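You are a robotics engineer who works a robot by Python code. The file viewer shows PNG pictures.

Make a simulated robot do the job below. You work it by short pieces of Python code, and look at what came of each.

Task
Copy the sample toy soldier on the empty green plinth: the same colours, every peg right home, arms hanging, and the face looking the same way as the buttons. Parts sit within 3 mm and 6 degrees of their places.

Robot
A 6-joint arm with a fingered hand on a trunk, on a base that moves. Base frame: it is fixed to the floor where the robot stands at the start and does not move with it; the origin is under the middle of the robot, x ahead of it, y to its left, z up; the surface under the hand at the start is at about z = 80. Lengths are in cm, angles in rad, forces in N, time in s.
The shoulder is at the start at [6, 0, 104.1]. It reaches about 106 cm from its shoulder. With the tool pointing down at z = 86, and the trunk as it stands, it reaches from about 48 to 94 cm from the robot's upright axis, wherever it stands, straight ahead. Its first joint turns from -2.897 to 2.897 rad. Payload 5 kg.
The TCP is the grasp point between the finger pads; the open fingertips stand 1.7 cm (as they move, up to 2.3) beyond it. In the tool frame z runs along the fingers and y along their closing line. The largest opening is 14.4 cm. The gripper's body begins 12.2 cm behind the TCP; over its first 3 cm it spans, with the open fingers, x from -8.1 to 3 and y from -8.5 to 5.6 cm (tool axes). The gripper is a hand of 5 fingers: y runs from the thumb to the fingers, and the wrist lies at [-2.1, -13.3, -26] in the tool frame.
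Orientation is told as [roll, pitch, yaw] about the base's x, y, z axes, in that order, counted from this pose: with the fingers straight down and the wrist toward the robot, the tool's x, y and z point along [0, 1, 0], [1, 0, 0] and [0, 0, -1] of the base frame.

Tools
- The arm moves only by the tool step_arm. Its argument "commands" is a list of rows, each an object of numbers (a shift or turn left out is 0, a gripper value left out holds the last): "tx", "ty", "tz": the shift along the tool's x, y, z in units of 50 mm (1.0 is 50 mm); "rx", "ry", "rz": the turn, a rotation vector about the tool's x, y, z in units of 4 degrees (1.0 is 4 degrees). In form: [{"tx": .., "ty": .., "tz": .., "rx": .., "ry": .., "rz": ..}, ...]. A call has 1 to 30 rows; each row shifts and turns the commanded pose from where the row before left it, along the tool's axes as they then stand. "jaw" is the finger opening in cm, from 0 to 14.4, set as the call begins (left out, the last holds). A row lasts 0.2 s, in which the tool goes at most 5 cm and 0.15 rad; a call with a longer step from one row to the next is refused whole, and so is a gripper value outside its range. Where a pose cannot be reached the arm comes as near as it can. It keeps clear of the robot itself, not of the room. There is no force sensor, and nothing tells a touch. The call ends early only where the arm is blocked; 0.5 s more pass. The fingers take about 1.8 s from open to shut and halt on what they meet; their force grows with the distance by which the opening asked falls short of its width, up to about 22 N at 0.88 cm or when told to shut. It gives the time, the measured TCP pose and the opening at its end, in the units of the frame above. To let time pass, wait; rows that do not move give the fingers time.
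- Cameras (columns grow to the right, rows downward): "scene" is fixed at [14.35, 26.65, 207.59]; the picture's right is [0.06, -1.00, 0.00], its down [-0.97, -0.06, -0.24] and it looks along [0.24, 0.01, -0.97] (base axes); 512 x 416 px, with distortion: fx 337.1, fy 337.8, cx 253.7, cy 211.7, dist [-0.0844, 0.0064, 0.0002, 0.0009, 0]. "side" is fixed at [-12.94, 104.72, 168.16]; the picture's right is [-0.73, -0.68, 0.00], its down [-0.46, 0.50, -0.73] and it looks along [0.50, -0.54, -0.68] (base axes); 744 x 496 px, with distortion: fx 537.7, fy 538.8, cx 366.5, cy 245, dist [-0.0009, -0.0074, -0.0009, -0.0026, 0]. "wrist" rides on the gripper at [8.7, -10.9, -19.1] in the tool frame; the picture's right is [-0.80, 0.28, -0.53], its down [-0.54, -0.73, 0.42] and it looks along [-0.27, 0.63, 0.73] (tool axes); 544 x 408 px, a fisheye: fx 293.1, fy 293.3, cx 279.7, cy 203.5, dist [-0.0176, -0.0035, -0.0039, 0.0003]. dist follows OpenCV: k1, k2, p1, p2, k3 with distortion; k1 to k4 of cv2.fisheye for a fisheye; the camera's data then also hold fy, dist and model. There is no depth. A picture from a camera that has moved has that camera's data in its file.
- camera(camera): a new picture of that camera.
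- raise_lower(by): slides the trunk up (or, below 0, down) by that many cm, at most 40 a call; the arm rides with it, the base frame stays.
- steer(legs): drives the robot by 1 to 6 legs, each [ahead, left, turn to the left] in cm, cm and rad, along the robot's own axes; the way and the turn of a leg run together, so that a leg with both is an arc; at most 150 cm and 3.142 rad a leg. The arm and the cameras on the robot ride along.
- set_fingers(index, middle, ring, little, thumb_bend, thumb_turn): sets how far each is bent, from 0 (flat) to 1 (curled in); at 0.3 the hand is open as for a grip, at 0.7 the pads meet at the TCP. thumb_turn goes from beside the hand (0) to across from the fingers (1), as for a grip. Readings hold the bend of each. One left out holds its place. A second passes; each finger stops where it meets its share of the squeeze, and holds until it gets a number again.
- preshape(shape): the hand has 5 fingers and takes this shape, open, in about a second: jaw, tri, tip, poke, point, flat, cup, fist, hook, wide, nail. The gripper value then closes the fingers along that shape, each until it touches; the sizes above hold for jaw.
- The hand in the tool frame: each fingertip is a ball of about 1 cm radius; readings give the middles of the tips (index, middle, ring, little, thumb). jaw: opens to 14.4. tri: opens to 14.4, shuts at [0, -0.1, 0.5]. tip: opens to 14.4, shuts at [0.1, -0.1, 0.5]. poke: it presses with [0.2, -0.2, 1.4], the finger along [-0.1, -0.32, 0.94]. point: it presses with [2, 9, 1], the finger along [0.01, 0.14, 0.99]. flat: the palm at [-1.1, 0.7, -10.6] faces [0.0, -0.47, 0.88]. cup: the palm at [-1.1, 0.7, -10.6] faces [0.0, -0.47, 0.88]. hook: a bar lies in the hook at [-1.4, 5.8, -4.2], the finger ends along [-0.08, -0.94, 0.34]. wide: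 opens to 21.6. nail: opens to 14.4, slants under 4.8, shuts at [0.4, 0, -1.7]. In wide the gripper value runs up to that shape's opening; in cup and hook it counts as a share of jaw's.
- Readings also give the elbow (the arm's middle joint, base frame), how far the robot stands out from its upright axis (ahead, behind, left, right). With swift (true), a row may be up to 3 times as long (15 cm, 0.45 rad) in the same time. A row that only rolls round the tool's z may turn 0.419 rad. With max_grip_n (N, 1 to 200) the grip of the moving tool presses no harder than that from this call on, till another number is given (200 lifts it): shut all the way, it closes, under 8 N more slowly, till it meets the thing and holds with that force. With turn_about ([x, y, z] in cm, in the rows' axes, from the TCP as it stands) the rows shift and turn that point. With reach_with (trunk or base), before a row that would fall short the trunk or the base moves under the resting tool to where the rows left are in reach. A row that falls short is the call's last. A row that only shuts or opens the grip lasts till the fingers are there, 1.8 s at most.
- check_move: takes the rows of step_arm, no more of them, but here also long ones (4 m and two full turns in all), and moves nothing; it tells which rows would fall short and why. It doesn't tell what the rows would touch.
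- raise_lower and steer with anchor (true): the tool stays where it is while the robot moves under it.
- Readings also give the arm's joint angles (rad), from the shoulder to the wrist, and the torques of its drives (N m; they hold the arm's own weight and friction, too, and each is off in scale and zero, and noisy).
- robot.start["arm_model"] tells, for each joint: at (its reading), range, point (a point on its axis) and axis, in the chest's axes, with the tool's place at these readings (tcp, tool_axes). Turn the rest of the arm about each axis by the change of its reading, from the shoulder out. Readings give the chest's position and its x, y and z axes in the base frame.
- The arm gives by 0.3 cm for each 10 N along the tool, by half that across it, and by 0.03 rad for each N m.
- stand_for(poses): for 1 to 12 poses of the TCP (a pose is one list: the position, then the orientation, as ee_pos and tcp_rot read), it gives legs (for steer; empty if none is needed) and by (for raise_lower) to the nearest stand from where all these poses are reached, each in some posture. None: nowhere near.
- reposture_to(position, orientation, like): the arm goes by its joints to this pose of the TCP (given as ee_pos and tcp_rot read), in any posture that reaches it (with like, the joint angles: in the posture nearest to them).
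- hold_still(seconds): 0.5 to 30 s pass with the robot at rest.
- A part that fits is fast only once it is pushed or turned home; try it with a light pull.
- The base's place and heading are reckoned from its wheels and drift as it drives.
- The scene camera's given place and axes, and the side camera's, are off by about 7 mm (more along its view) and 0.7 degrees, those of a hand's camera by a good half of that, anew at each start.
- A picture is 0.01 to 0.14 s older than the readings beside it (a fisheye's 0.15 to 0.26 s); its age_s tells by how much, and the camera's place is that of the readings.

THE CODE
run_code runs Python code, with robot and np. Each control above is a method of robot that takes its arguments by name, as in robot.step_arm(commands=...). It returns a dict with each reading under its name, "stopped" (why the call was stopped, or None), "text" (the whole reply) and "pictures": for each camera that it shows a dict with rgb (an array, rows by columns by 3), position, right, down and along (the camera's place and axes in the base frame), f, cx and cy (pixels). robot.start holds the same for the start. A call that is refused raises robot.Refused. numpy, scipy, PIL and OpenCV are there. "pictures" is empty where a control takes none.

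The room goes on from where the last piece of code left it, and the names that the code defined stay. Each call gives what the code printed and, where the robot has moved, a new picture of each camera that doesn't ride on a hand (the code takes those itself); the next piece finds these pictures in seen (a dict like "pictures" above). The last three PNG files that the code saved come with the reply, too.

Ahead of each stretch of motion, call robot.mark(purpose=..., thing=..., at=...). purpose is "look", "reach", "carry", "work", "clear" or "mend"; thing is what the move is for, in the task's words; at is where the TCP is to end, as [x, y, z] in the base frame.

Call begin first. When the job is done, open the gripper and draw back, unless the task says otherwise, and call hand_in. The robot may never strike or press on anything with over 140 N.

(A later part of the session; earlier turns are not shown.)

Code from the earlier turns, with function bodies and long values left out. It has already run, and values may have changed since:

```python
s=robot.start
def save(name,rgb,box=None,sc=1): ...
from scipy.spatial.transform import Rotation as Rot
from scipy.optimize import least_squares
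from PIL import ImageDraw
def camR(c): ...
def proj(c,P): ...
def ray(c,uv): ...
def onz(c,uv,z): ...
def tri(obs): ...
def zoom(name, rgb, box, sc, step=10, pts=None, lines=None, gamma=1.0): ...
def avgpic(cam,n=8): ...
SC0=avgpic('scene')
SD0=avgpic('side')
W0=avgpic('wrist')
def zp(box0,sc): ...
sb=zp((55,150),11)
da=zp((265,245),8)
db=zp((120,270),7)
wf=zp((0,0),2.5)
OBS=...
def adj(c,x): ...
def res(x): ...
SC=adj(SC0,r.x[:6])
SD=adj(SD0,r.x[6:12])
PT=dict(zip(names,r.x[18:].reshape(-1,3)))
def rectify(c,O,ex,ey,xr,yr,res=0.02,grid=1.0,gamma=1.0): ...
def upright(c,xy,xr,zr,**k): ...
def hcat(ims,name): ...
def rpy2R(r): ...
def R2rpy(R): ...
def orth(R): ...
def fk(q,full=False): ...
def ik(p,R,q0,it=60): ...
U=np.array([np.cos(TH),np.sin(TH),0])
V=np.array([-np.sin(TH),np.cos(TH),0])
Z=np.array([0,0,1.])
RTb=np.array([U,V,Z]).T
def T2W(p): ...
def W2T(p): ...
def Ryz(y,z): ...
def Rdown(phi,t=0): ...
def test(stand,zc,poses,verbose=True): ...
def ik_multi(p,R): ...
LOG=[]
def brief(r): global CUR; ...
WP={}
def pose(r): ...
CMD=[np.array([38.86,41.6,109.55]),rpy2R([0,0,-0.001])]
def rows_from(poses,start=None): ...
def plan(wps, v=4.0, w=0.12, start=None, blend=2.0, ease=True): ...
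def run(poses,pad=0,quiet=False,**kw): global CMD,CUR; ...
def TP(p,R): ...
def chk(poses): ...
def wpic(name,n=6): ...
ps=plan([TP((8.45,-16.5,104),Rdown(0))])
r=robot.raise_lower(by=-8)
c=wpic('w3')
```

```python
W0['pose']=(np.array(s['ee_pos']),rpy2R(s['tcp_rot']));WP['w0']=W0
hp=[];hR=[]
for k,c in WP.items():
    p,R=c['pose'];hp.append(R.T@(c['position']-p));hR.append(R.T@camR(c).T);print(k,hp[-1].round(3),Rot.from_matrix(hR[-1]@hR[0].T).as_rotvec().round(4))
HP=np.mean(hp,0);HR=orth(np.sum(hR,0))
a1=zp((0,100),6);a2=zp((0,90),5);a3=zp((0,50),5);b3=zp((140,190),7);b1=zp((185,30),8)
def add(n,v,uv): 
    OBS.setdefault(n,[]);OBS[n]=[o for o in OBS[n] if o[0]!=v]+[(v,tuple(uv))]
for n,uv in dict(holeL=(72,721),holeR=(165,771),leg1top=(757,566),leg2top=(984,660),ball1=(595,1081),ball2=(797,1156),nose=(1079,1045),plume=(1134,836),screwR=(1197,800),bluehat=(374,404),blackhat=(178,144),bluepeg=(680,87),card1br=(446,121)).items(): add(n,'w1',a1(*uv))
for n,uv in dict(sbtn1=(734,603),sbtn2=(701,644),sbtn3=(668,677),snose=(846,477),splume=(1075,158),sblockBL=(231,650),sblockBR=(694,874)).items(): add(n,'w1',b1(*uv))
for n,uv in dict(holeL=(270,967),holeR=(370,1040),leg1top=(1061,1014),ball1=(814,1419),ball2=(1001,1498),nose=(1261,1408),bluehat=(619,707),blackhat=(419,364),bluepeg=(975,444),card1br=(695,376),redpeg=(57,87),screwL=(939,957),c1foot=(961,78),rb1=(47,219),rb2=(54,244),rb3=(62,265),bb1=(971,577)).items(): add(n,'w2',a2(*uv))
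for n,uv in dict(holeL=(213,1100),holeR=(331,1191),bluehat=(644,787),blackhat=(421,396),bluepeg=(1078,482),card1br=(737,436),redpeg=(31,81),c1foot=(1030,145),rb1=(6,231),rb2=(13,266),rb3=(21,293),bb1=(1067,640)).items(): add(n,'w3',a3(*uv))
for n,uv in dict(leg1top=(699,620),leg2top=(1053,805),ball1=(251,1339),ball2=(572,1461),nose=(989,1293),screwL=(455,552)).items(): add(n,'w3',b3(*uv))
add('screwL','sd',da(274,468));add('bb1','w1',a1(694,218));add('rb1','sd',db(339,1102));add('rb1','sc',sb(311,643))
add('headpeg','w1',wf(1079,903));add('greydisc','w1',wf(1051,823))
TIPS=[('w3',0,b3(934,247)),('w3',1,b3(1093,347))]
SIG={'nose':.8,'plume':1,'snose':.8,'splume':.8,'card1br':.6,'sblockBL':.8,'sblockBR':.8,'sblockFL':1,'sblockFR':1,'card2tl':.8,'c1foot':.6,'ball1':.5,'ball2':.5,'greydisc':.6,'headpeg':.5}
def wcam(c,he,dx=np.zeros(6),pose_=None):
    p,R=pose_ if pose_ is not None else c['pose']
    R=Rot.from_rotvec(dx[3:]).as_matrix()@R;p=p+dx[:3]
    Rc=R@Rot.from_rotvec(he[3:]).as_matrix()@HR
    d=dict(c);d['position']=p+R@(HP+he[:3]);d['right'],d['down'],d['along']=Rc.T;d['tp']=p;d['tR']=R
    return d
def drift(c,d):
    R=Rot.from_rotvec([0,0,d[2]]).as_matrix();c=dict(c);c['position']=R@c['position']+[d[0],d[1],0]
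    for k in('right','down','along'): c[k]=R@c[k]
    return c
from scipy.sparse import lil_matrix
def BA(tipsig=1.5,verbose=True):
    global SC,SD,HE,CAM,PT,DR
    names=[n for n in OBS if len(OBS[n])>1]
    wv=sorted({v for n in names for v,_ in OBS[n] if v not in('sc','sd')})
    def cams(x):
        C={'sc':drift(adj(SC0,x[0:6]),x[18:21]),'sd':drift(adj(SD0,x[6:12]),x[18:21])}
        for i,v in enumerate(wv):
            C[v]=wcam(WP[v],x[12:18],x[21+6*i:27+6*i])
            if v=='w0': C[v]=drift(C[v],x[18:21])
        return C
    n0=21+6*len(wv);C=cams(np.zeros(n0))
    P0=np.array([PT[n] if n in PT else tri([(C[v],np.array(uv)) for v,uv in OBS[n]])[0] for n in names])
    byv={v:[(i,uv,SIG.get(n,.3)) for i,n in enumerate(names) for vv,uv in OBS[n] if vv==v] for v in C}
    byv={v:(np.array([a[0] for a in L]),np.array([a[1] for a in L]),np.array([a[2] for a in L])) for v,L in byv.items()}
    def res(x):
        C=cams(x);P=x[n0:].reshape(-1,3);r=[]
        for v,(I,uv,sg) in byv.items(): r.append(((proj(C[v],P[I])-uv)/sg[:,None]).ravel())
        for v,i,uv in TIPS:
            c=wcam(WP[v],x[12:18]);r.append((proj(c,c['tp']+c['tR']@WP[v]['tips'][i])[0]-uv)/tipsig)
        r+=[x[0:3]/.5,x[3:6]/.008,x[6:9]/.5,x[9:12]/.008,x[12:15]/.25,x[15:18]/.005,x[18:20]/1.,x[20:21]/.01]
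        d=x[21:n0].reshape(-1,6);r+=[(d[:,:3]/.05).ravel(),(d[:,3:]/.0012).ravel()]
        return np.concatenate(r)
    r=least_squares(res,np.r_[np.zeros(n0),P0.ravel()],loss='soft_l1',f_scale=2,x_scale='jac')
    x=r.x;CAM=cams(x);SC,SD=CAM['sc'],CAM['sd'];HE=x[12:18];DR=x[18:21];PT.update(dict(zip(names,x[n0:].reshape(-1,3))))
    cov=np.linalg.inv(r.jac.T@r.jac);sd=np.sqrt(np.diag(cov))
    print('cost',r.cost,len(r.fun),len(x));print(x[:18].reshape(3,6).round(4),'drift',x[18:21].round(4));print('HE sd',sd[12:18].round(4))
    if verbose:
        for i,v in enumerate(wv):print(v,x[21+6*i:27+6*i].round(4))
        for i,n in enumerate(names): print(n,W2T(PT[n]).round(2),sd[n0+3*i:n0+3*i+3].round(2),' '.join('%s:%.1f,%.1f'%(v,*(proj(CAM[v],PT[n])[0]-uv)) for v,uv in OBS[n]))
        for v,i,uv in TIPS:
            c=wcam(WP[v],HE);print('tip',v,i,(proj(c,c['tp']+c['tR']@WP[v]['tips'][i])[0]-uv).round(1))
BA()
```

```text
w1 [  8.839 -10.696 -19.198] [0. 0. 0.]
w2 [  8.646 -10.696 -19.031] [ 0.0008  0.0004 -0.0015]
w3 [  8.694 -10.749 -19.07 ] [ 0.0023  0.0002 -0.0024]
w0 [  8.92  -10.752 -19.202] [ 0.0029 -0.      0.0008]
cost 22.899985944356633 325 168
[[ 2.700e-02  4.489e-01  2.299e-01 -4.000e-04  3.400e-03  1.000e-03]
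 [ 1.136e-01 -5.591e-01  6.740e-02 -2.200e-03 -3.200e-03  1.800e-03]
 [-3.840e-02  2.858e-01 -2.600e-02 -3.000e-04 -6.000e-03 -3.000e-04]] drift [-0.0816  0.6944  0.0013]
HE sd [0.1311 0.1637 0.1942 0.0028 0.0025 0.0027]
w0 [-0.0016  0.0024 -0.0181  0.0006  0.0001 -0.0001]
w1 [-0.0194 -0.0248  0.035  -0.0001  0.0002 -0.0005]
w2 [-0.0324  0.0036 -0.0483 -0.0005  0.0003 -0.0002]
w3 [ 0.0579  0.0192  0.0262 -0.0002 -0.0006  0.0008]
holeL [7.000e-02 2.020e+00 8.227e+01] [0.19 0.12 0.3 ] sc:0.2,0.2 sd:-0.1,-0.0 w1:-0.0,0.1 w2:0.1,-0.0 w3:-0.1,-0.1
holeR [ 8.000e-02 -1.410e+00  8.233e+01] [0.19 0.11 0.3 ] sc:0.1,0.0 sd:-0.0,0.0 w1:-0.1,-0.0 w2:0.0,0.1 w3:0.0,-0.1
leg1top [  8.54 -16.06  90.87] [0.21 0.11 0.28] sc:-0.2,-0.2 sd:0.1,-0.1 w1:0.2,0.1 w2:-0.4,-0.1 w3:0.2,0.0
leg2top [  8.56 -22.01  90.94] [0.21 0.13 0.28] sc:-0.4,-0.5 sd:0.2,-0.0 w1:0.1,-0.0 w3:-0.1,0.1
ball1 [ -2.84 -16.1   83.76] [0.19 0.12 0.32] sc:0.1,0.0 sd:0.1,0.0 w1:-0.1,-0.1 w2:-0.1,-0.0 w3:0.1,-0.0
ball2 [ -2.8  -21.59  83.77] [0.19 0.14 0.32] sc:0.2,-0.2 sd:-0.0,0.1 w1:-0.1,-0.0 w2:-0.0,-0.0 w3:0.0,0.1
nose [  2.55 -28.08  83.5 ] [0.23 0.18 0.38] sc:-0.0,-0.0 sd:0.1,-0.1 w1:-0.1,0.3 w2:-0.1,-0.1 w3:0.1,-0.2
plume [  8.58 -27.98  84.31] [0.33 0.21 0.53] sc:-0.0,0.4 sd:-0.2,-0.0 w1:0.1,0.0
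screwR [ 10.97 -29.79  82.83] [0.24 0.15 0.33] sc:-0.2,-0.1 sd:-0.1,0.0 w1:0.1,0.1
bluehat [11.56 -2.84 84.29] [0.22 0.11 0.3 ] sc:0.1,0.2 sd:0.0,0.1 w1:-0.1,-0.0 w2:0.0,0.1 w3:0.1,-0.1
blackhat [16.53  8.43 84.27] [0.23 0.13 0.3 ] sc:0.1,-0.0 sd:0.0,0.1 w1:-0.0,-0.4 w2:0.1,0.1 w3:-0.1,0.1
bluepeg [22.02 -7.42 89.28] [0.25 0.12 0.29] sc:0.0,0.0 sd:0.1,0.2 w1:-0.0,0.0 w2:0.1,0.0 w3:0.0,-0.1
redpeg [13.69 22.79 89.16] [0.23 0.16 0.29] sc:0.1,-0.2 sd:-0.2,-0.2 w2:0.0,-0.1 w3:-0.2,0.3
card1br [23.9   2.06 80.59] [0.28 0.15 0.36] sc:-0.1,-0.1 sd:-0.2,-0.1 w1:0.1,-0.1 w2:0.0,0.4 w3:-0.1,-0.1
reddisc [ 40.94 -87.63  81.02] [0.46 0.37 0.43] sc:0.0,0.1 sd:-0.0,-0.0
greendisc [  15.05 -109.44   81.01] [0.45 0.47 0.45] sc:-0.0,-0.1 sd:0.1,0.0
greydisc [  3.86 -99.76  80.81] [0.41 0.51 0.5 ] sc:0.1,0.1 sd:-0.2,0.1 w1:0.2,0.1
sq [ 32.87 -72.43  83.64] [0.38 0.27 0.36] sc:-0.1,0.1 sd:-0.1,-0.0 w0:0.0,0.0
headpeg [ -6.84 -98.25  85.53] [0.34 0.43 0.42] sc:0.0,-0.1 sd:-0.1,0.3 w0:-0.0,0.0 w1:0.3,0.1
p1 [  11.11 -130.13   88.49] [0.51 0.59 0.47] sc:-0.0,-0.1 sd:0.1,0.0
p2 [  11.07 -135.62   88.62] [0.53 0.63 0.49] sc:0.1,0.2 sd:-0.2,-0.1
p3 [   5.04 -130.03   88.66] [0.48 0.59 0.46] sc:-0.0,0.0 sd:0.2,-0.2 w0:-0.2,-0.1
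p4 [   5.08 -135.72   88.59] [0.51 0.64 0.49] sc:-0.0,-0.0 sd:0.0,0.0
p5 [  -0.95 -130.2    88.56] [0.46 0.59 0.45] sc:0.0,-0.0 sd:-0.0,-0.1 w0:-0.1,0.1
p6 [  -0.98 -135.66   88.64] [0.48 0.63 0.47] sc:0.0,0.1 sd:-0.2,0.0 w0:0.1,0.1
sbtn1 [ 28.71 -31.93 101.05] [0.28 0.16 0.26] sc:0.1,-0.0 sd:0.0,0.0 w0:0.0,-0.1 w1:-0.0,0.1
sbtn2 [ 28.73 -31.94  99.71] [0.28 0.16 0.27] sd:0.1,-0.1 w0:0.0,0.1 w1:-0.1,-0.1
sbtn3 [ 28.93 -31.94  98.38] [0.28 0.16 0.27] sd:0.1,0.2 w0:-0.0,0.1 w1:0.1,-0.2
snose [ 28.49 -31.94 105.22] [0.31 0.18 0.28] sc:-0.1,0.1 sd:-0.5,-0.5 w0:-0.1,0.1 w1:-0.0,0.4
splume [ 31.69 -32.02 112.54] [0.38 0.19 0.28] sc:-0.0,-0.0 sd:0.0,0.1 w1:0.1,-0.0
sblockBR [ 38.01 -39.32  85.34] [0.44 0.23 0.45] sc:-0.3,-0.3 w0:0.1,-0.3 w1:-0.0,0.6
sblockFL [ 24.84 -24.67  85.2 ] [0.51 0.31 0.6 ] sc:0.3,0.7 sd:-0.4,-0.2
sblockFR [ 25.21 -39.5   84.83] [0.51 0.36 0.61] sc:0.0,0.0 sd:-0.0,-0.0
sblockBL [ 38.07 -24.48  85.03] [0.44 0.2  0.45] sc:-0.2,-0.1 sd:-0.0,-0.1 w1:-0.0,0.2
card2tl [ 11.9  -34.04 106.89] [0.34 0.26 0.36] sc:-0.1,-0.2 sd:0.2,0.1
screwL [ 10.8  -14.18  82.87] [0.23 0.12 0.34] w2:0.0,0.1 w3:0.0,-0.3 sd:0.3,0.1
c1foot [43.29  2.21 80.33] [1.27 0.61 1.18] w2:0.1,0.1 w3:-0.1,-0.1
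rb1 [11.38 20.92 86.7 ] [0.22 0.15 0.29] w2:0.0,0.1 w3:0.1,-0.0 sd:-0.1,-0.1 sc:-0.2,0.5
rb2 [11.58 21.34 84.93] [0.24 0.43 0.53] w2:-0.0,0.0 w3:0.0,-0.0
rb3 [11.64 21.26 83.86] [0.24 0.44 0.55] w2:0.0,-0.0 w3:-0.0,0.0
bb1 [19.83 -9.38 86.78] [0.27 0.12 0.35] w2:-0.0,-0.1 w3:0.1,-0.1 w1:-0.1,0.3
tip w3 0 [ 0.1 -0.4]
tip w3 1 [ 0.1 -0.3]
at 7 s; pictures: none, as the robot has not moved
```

```python
def campose(c):
    Rc=camR(c).T;R=Rc@HR.T;return np.asarray(c['position'])-R@HP,R
for k,c in WP.items():
    p,R=c['pose'];p2,R2=campose(c)
    if 'q' in c:
        pf,Rf=fk(c['q']);Rh=Rot.from_rotvec([0,0,.002]).as_matrix();print(k,'fk-ee',(Rh@pf+c['chest']-p).round(2),Rot.from_matrix(Rh@Rf@R.T).as_rotvec().round(4))
    print(k,'cam-ee',(p2-p).round(2),Rot.from_matrix(R2@R.T).as_rotvec().round(4))
robot.mark(purpose='reach',thing='first leg',at=[float(x) for x in T2W((8.45,-16.03,88.9))])
CMD=list(pose(CUR))
r=run(plan([TP((8.45,-16.03,93),Rdown(0)),TP((8.45,-16.03,88.9),Rdown(0))],v=2.5),jaw=4.6)
c=wpic('w4');zoom('a.png',c['rgb'],(170,170,370,400),6)
```

```text
w1 cam-ee [0.05 0.05 0.09] [-0.0001 -0.0015 -0.0008]
w2 fk-ee [-0.15  0.25  0.11] [ 0.0007 -0.0024  0.0059]
w2 cam-ee [ 0.07 -0.1  -0.09] [ 0.0004 -0.0006  0.0007]
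w3 fk-ee [-0.13  0.19 -0.  ] [ 0.0007 -0.0016  0.0072]
w3 cam-ee [-0.01 -0.07 -0.06] [-0.0001  0.0008  0.0016]
w0 cam-ee [-0.07  0.13  0.06] [-0.0002  0.0014 -0.0016]
t 8.5 stop None pos [46.4, 57.98, 88.7] T [  8.65 -16.04  88.7 ] rot [-0.002, -0.001, 0.225] open 4.55
  q [-0.424, 0.12, 0.0, 1.948, -0.408, 0.522, 0.274] tau [0.57, -22.7, 0.09, -15.44, -0.38, -2.16, 0.23] chest [-14.38, 34.09, 96.18]
  bend [0.57, 0.57, 0.95, 0.96, 0.58, 1.0] tips [[1.22, 3.29, 0.52], [-1.21, 3.3, 0.51], [-3.58, -1.01, -7.85], [-5.11, -1.15, -8.83], [0.04, -3.42, 0.42]]
  rows 4 meas-cmd T [ 0.2  -0.01 -0.2 ] rot [-0.002  -0.001   0.0051]
at 8 s; pictures: scene, side, a.png
```

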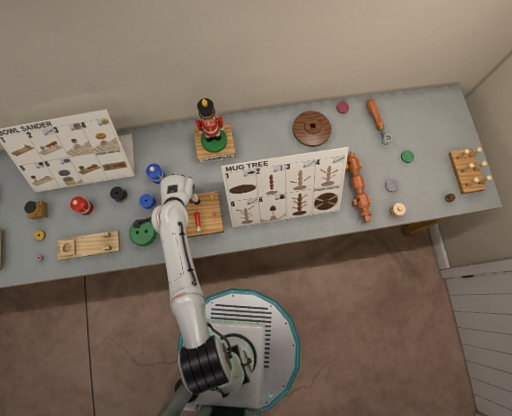

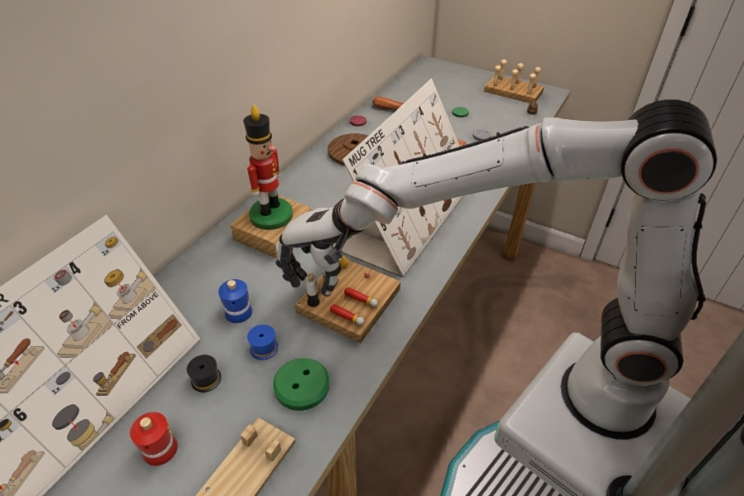

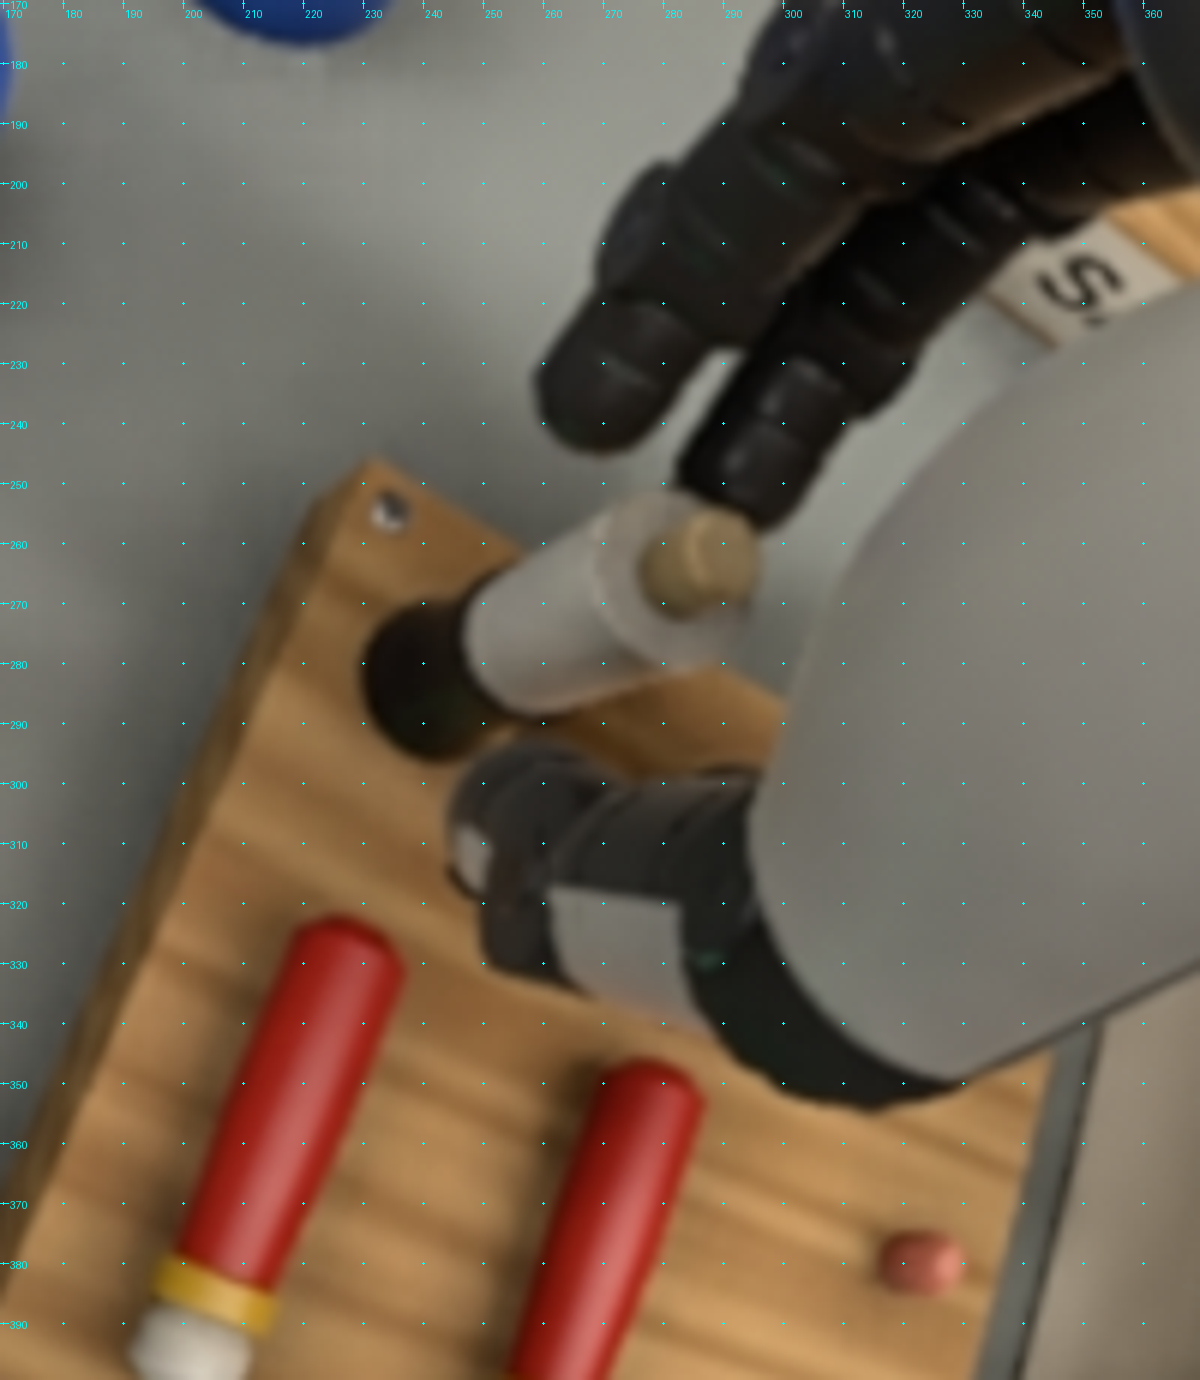

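```python
from scipy.ndimage import map_coordinates,gaussian_filter
def basis(a):
    a=np.asarray(a,float);a=a/np.linalg.norm(a);t=U if abs(a@U)<.9 else V
    e1=t-a*(t@a);e1/=np.linalg.norm(e1);return e1,np.cross(a,e1),a
def inside(P,sol,m=0.03):
    o,a,prof=sol;d=P-o;z=d@a;r=np.linalg.norm(d-z[...,None]*a,axis=-1)
    pr=np.array(prof);zz=pr[:,1]+np.arange(len(pr))*1e-6
    return (z>zz[0]+m)&(z<zz[-1]-m)&(r<np.minimum(np.interp(z-m,zz,pr[:,0]),np.interp(z+m,zz,pr[:,0]))-m)
def visible(c,P,sols):
    d=np.asarray(c['position'])-P;L=np.linalg.norm(d,axis=1,keepdims=True);d=d/L
    t=np.arange(.05,min(22,L.min()),.08);Q=P[:,None]+d[:,None]*t[None,:,None];ok=np.ones(len(P),bool)
    for so in sols: ok&=~inside(Q,so).any(1)
    return ok
def circle(o,a,r,z=0,n=48):
    e1,e2,a=basis(a);t=np.arange(n)*2*np.pi/n
    return o+a*z+r*(np.cos(t)[:,None]*e1+np.sin(t)[:,None]*e2),-np.sin(t)[:,None]*e1+np.cos(t)[:,None]*e2
def sil(c,o,a,p0,p1,n=8):
    (r0,z0),(r1,z1)=p0,p1;a=np.asarray(a)/np.linalg.norm(a);d=np.asarray(c['position'])-o;dz=d@a;dr=d-dz*a;D=np.linalg.norm(dr);e1=dr/D;e2=np.cross(a,e1)
    k=(r1-r0)/(z1-z0);cs=(r0+k*(dz-z0))/D
    cs=np.clip(cs,-1,1);sn=np.sqrt(1-cs*cs);f=(np.arange(n)+.5)/n;P=[];T=[]
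    for sg in(1,-1):
        e=cs*e1+sg*sn*e2;A=o+a*z0+e*r0;B=o+a*z1+e*r1;P.append(A+f[:,None]*(B-A));T.append(np.tile((B-A)/np.linalg.norm(B-A),(n,1)))
    return np.vstack(P),np.vstack(T)
def meas_edges(c,P,T,search=2.5):
    uv=proj(c,P);t=proj(c,P+T*.01)-uv;t/=np.linalg.norm(t,axis=1,keepdims=True)+1e-12;n=np.stack([t[:,1],-t[:,0]],1)
    if '_f' not in c: c['_f']=c['rgb'].astype(float)
    ds=np.arange(-search-.5,search+.51,.25);g=0
    for w in(-.6,0,.6):
        Q=uv[:,None]+ds[None,:,None]*n[:,None]+w*t[:,None]
        g=g+np.stack([map_coordinates(c['_f'][...,k],[Q[...,1],Q[...,0]],order=3,mode='nearest',prefilter=True) for k in range(3)],-1)/3
    G=np.linalg.norm(g[:,4:]-g[:,:-4],axis=-1);dd=ds[2:-2]
    pk=(G[:,1:-1]>=G[:,:-2])&(G[:,1:-1]>=G[:,2:]);Sx=np.where(pk,G[:,1:-1]*np.exp(-.5*(dd[1:-1]/search)**2),0)
    i=Sx.argmax(1)+1;I=np.arange(len(P));a,b,cc=G[I,i-1],G[I,i],G[I,i+1]
    off=dd[i]+.25*np.clip(.5*(a-cc)/np.minimum(a-2*b+cc,-1e-9),-1,1)
    st=np.where(Sx.max(1)>0,b,0);H,W=c['rgb'].shape[:2]
    st[(uv[:,0]<3)|(uv[:,0]>W-4)|(uv[:,1]<3)|(uv[:,1]>H-4)]=0
    return uv+off[:,None]*n,n,st
def efit(model,x0,prior=None,searches=(3,2,1.5),minst=5,sig=.3,show=None,verbose=True):
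    # model(x)-> list of (cam,P,T,sols[,mask fn]); prior(x)-> extra residuals
    x=np.array(x0,float)
    for se in searches:
        M=[]
        for it in model(x):
            c,P,T,sols=it[:4];m,n,st=meas_edges(c,P,T,se);ok=(st>minst)&(visible(c,P,sols) if sols else True)
            if len(it)>4 and it[4] is not None: ok&=it[4](proj(c,P))
            M.append((m,n,ok,np.minimum(1,st/20)))
        def res(x):
            r=[((((proj(it[0],it[1])-m)*n).sum(1))*w)[ok]/sig for it,(m,n,ok,w) in zip(model(x),M)]
            if prior: r.append(np.atleast_1d(prior(x)))
            return np.concatenate(r)
        r=least_squares(res,x,loss='cauchy',f_scale=1.5,x_scale='jac');x=r.x
    try: sd=np.sqrt(np.diag(np.linalg.inv(r.jac.T@r.jac)))*2
    except Exception: sd=np.full(len(x),np.nan)
    if verbose: print('n',len(r.fun),'med|r| px %.2f'%(np.median(np.abs(r.fun))*sig),'x',x.round(3),'sd',sd.round(3))
    global LASTFIT;LASTFIT=[(it[0],proj(it[0],it[1]),m,ok) for it,(m,n,ok,w) in zip(model(x),M)]
    return x,sd
def showfit(name,idx=None,sc=None,gamma=.75,pad=14,maxw=1400,maxh=1000):
    groups={}
    for c,uv,m,ok in LASTFIT: groups.setdefault(id(c['rgb']),[c,[],[]]);groups[id(c['rgb'])][1].append(uv[ok]);groups[id(c['rgb'])][2].append(m[ok])
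    G=[g for g in groups.values() if len(np.vstack(g[1]))];ims=[]
    if idx is not None:G=[G[i] for i in idx]
    for c,uv,m in G:
        uv=np.vstack(uv);m=np.vstack(m);H,W=c['rgb'].shape[:2]
        box=(max(0,int(uv[:,0].min()-pad)),max(0,int(uv[:,1].min()-pad)),min(W,int(uv[:,0].max()+pad)),min(H,int(uv[:,1].max()+pad)))
        k=sc or max(2,min(12,int(min(maxw/len(G)/(box[2]-box[0]),maxh/(box[3]-box[1])))))
        im=zoom(None,c['rgb'],box,k,step=20,gamma=gamma);d=ImageDraw.Draw(im)
        for pts,col,rr in((m,'yellow',1),(uv,'magenta',1.2)):
            for u,v in pts:
                X=(u-box[0]+.5)*k;Y=(v-box[1]+.5)*k;d.ellipse([X-rr,Y-rr,X+rr,Y+rr],fill=col)
        ims.append(im)
    hcat(ims,name)
def cat(L): return np.vstack([a[0] for a in L]),np.vstack([a[1] for a in L])
b4=zp((170,170),6)
for n,uv in dict(leg1top=(724,556),screwL=(390,511),nose=(921,1264)).items(): add(n,'w4',b4(*uv))
TIPS+=[('w4',0,b4(600,383))]
zoom('a.png',WP['w4']['rgb'],(0,20,260,330),5)
```

```text
at 8 s; pictures: a.png
```

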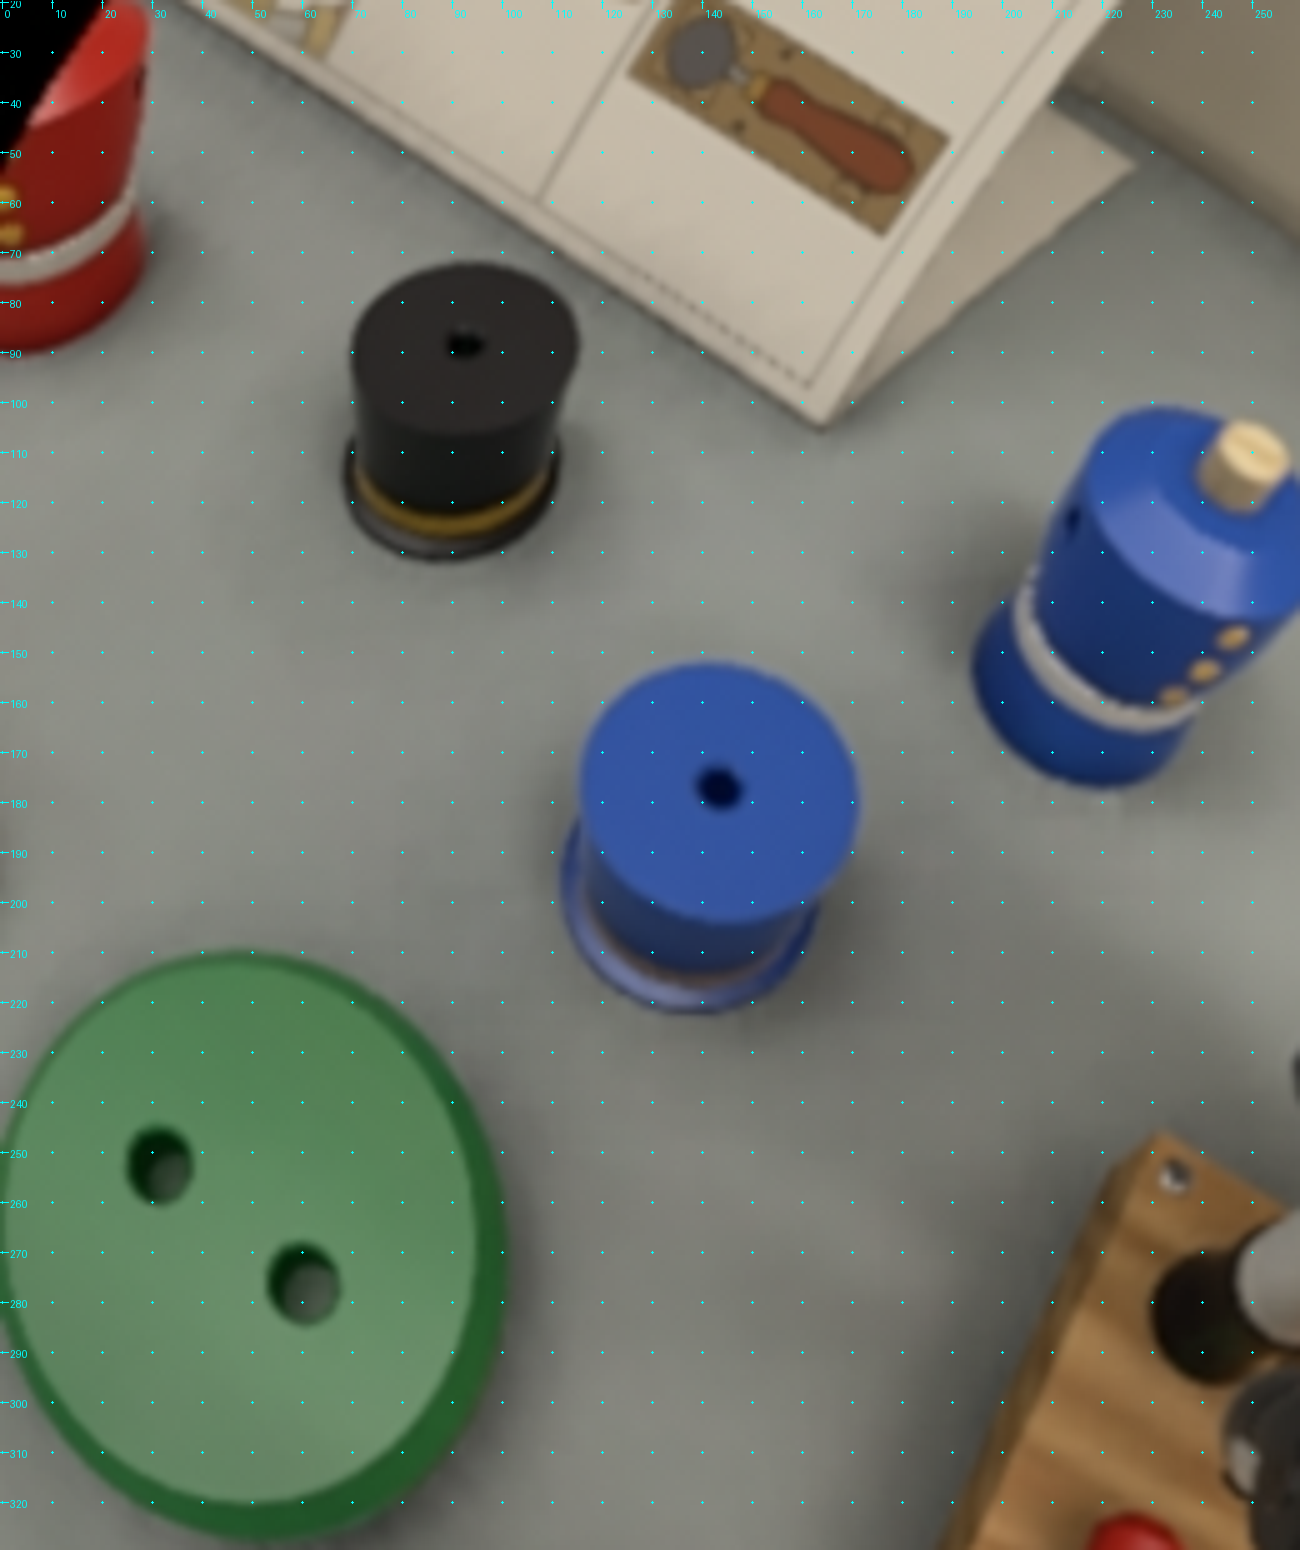

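```python
a4=zp((0,20),5)
for n,uv in dict(holeL=(160,1165),holeR=(304,1284),bluehat=(719,789),blackhat=(465,346),bluepeg=(1254,451),card1br=(821,432),c1foot=(1138,165),bb1=(1233,638)).items(): add(n,'w4',a4(*uv))
# use the mean of the two pose readings for each hand picture
def meanpose(c):
    if 'ee' not in c: c['ee']=c['pose']
    p,R=c['ee'];p2,R2=campose(c);c['pose']=((p+p2)/2,orth(R+R2))
for c in WP.values(): meanpose(c)
LEVEL=[('holeL','holeR'),('leg1top','leg2top'),('bluehat','blackhat'),('bluepeg','redpeg'),('screwL','screwR'),('ball1','ball2'),('p1','p2'),('p1','p3'),('p1','p4'),('p1','p5'),('p1','p6'),('reddisc','greendisc'),('reddisc','greydisc'),('rb1','bb1')]
def BA(tipsig=1.0,verbose=True,show=None):
    global SC,SD,HE,CAM,PT,DR
    names=[n for n in OBS if len(OBS[n])>1];ix={n:i for i,n in enumerate(names)}
    wv=sorted({v for n in names for v,_ in OBS[n] if v not in('sc','sd')})
    def cams(x):
        C={'sc':drift(adj(SC0,x[0:6]),x[18:21]),'sd':drift(adj(SD0,x[6:12]),x[18:21])}
        for i,v in enumerate(wv):
            C[v]=wcam(WP[v],x[12:18],x[21+6*i:27+6*i])
            if v=='w0': C[v]=drift(C[v],x[18:21])
        return C
    n0=21+6*len(wv);C=cams(np.zeros(n0))
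    P0=np.array([PT[n] if n in PT else tri([(C[v],np.array(uv)) for v,uv in OBS[n]])[0] for n in names])
    byv={v:[(i,uv,SIG.get(n,.25)) for i,n in enumerate(names) for vv,uv in OBS[n] if vv==v] for v in C}
    byv={v:(np.array([a[0] for a in L]),np.array([a[1] for a in L]),np.array([a[2] for a in L])) for v,L in byv.items()}
    lv=np.array([(ix[a],ix[b]) for a,b in LEVEL])
    def res(x):
        C=cams(x);P=x[n0:].reshape(-1,3);r=[]
        for v,(I,uv,sg) in byv.items(): r.append(((proj(C[v],P[I])-uv)/sg[:,None]).ravel())
        for v,i,uv in TIPS:
            c=wcam(WP[v],x[12:18]);r.append((proj(c,c['tp']+c['tR']@WP[v]['tips'][i])[0]-uv)/tipsig)
        r+=[x[0:3]/.5,x[3:6]/.008,x[6:9]/.5,x[9:12]/.008,x[12:15]/.25,x[15:18]/.005,x[18:20]/1.,x[20:21]/.01,(P[lv[:,0],2]-P[lv[:,1],2])/.02]
        d=x[21:n0].reshape(-1,6);r+=[(d[:,:3]/.05).ravel(),(d[:,3:]/.0012).ravel()]
        return np.concatenate(r)
    r=least_squares(res,np.r_[np.zeros(n0),P0.ravel()],loss='soft_l1',f_scale=2,x_scale='jac')
    x=r.x;CAM=cams(x);SC,SD=CAM['sc'],CAM['sd'];HE=x[12:18];DR=x[18:21];PT.update(dict(zip(names,x[n0:].reshape(-1,3))))
    cov=np.linalg.inv(r.jac.T@r.jac);sd=np.sqrt(np.diag(cov))
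    print('cost',r.cost,len(r.fun),len(x));print(x[:18].reshape(3,6).round(4),'drift',x[18:21].round(4));print('HE sd',sd[12:18].round(4))
    if verbose:
        for i,v in enumerate(wv):print(v,x[21+6*i:27+6*i].round(4))
        for i,n in enumerate(names):
            if show is None or n in show: print(n,W2T(PT[n]).round(2),sd[n0+3*i:n0+3*i+3].round(2),' '.join('%s:%.1f,%.1f'%(v,*(proj(CAM[v],PT[n])[0]-uv)) for v,uv in OBS[n]))
        for v,i,uv in TIPS:
            c=wcam(WP[v],HE);print('tip',v,i,(proj(c,c['tp']+c['tR']@WP[v]['tips'][i])[0]-uv).round(1))
np.set_printoptions(suppress=True,linewidth=200)
BA(show=['holeL','holeR','leg1top','leg2top','nose','plume','bluehat','blackhat','bluepeg','redpeg','screwL','screwR','ball1','ball2','headpeg','c1foot'])
pc=(PT['holeL']+PT['holeR'])/2
def m(x):
    L=[]
    for v in('w1','w2','w3','w4','sd'):
        c=CAM[v];o=T2W(x[:3]);d=Rot.from_rotvec([0,0,x[3]]).as_matrix()@V*x[4]
        L.append((c,*cat([circle(o+d,Z,x[5],n=24),circle(o-d,Z,x[5],n=24),circle(o,Z,x[6],n=60)]),None))
    return L
xp,_=efit(m,[*W2T(pc),0,1.72,.65,4.55]);showfit('a.png',idx=[2,3])
def legmodel(c,o,a,D,sols=[]):
    # o: foot centre; D: r_foot,r_boot,z_boot,r_top,z_top,r_peg,z_peg
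    rf,rb,zb,rt,zt,rp,zq=D;prof=[(rf,0),(rf,.5),(rb,zb),(rt,zt),(rp,zt+.001),(rp,zq)]
    return (c,*cat([circle(o,a,rf,0),circle(o,a,rb,zb),circle(o,a,rt,zt),circle(o,a,rp,zq,n=24),sil(c,o,a,(rb,zb),(rt,zt),12)]),[(o,a,prof)]+sols)
def m(x):
    return [legmodel(CAM[v],T2W(x[:3]),Z,x[3:]) for v in('w1','w2','w3','w4','sd')]
xl,_=efit(m,[*W2T(PT['leg1top'])[:2],82.8,1.25,1.05,3,1.2,7,.58,8.05]);showfit('b.png',idx=[0,2,3,4])
```

```text
cost 37.971045499529865 369 174
[[ 0.1118  0.5192  0.2224  0.0001  0.0035  0.0002]
 [ 0.2832 -0.4885  0.0563 -0.0015 -0.0034  0.0009]
 [-0.098   0.3902 -0.0239 -0.0001 -0.0043 -0.0006]] drift [-0.0156  0.568   0.0018]
HE sd [0.1059 0.1439 0.1845 0.0022 0.0017 0.0026]
w0 [-0.0039  0.0011 -0.0361  0.0006  0.0001  0.0001]
w1 [-0.0179 -0.0513  0.0117 -0.0008  0.0005 -0.0007]
w2 [-0.0141  0.0147 -0.0191 -0.      0.     -0.0005]
w3 [ 0.1221  0.0314  0.057   0.0003 -0.0012  0.0001]
w4 [-0.0515 -0.0002 -0.0112 -0.0002  0.0006  0.0011]
holeL [ 0.23  1.98 82.33] [0.16 0.09 0.25] sc:0.2,0.1 sd:-0.0,-0.1 w1:0.1,-0.0 w2:0.1,-0.0 w3:-0.1,-0.1 w4:-0.1,0.1
holeR [ 0.24 -1.43 82.33] [0.16 0.08 0.25] sc:0.2,0.0 sd:-0.1,0.1 w1:-0.0,-0.0 w2:0.0,0.0 w3:0.0,-0.1 w4:-0.0,0.1
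leg1top [  8.67 -16.09  90.9 ] [0.18 0.08 0.23] sc:-0.2,-0.2 sd:0.1,-0.1 w1:0.1,0.1 w2:-0.4,-0.0 w3:0.2,0.1 w4:-0.0,-0.1
leg2top [  8.72 -22.06  90.9 ] [0.18 0.09 0.23] sc:-0.3,-0.6 sd:0.1,0.1 w1:0.2,-0.0 w3:-0.1,0.1
ball1 [ -2.69 -16.13  83.76] [0.16 0.09 0.27] sc:0.1,0.0 sd:0.1,0.1 w1:-0.0,-0.1 w2:-0.1,0.0 w3:0.1,0.0
ball2 [ -2.65 -21.62  83.76] [0.17 0.1  0.27] sc:0.2,-0.2 sd:-0.1,0.1 w1:-0.1,-0.1 w2:0.0,0.0 w3:0.0,0.1
nose [  2.71 -28.13  83.41] [0.19 0.15 0.32] sc:0.0,-0.1 sd:0.1,0.1 w1:-0.1,0.3 w2:-0.1,-0.0 w3:-0.0,-0.2 w4:0.2,-0.0
plume [  8.72 -28.02  84.31] [0.31 0.19 0.51] sc:-0.0,0.4 sd:-0.2,-0.0 w1:0.1,0.0
screwR [ 11.1  -29.82  82.86] [0.2  0.11 0.26] sc:-0.2,-0.1 sd:-0.0,-0.0 w1:0.0,0.1
bluehat [11.7  -2.87 84.31] [0.18 0.08 0.25] sc:0.1,0.2 sd:0.0,0.1 w1:-0.1,-0.0 w2:-0.0,0.1 w3:0.0,-0.0 w4:0.1,-0.1
blackhat [16.66  8.39 84.31] [0.2  0.09 0.25] sc:0.1,-0.0 sd:0.0,0.1 w1:0.0,-0.4 w2:0.1,0.1 w3:-0.1,0.1 w4:-0.0,-0.1
bluepeg [22.18 -7.46 89.29] [0.2  0.08 0.23] sc:0.0,-0.0 sd:0.0,0.2 w1:0.0,0.0 w2:0.2,-0.1 w3:0.1,-0.1 w4:-0.2,0.2
redpeg [13.8  22.73 89.28] [0.2  0.12 0.23] sc:0.0,-0.1 sd:-0.1,-0.3 w2:-0.1,-0.2 w3:-0.3,0.2
headpeg [ -6.73 -98.3   85.46] [0.31 0.38 0.38] sc:0.1,-0.1 sd:-0.1,0.3 w0:-0.1,-0.0 w1:0.4,0.1
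screwL [ 10.95 -14.2   82.86] [0.19 0.08 0.26] w2:-0.0,0.1 w3:-0.0,-0.3 sd:0.2,0.2 w4:0.1,0.0
c1foot [43.02  2.08 80.72] [0.64 0.3  0.54] w2:0.2,0.2 w3:0.1,-0.2 w4:-0.2,-0.0
tip w3 0 [-0.3  0.3]
tip w3 1 [-0.3  0.4]
tip w4 0 [ 0.7 -1.1]
n 519 med|r| px 0.15 x [ 0.229  0.27  82.359  0.003  1.699  0.665  4.62 ] sd [0.007 0.008 0.026 0.006 0.011 0.007 0.006]
n 712 med|r| px 0.17 x [  8.656 -16.067  82.85    1.289   1.042   3.115   1.21    6.928   0.582   8.115] sd [0.013 0.01  0.055 0.016 0.011 0.061 0.007 0.053 0.012 0.054]
at 8 s; pictures: a.png, b.png
```

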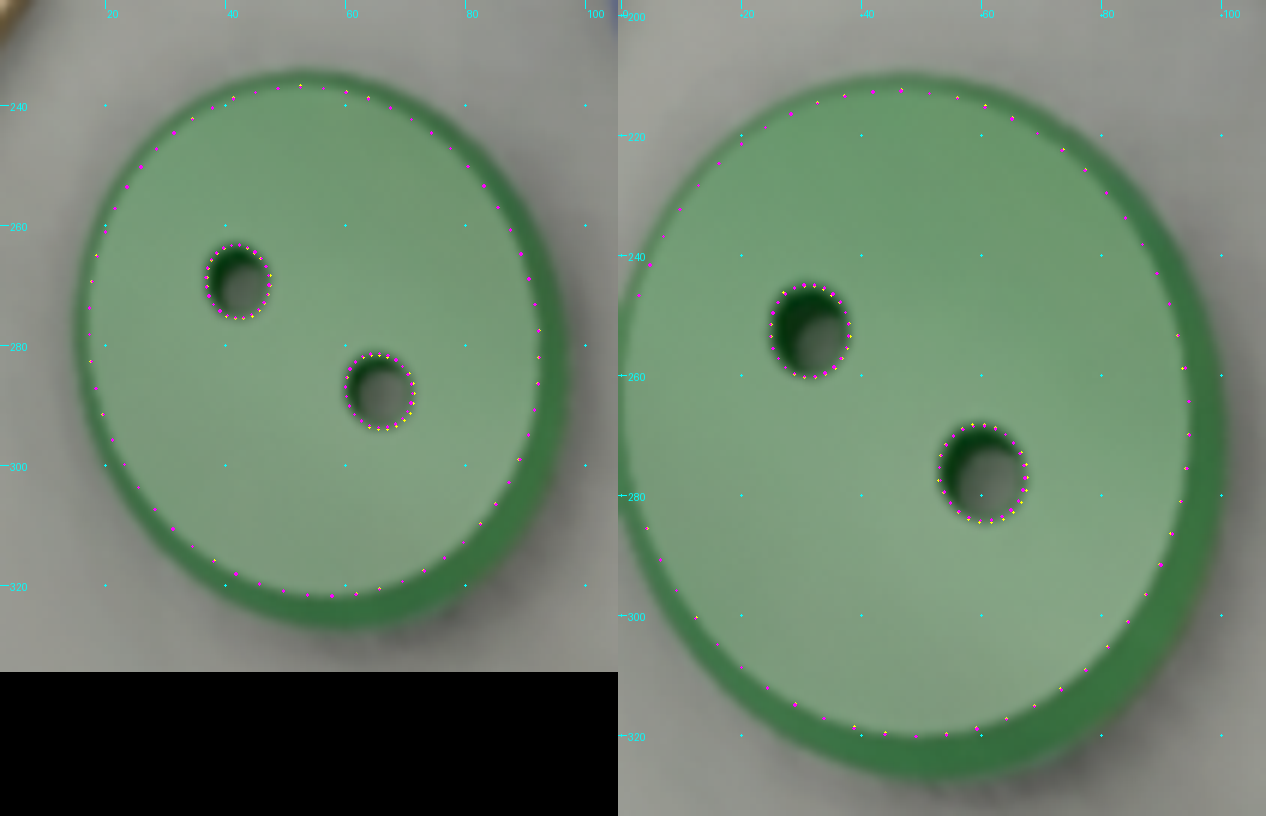

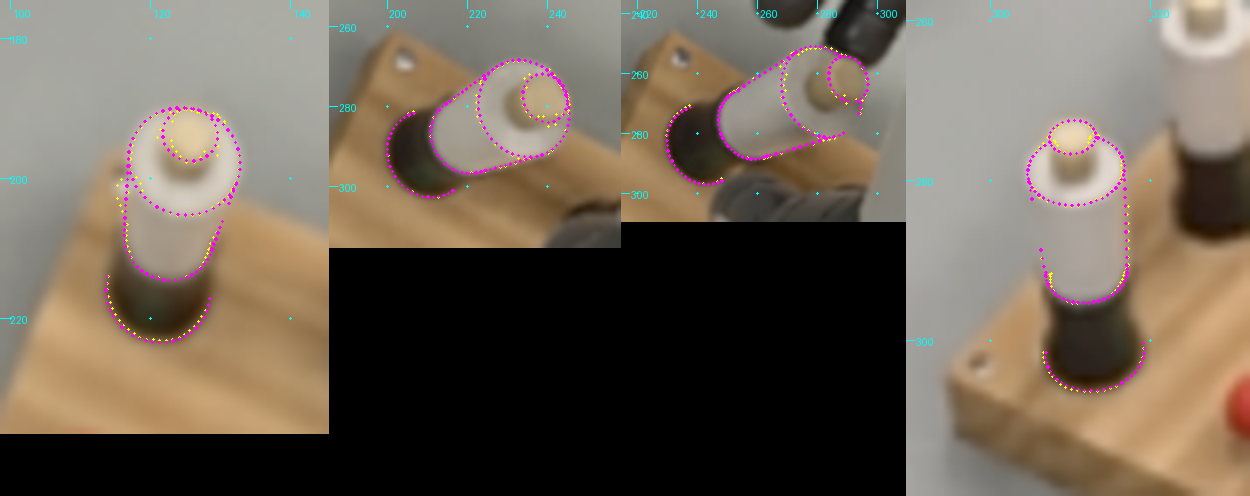

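```python
LEG=xl[3:].copy()
r=run([tuple(CMD)],jaw=0)
c=wpic('w5');meanpose(c);zoom('a.png',c['rgb'],(190,190,330,340),8)
```

```text
t 10.2 stop None pos [46.38, 57.96, 88.72] T [  8.63 -16.05  88.72] rot [-0.002, -0.001, 0.225] open 1.38
  q [-0.424, 0.119, 0.0, 1.95, -0.408, 0.52, 0.274] tau [0.49, -22.1, 0.01, -15.56, -0.34, -2.15, 0.27] chest [-14.38, 34.09, 96.17]
  bend [0.66, 0.66, 0.96, 0.97, 0.66, 1.0] tips [[1.3, 1.56, 0.64], [-1.22, 1.59, 0.57], [-3.53, -0.91, -8.11], [-5.19, -1.08, -9.01], [-0.01, -1.76, 0.31]]
  rows 1 meas-cmd T [ 0.18 -0.02 -0.18] rot [-0.002  -0.001   0.0051]
at 10 s; pictures: scene, side, a.png
```

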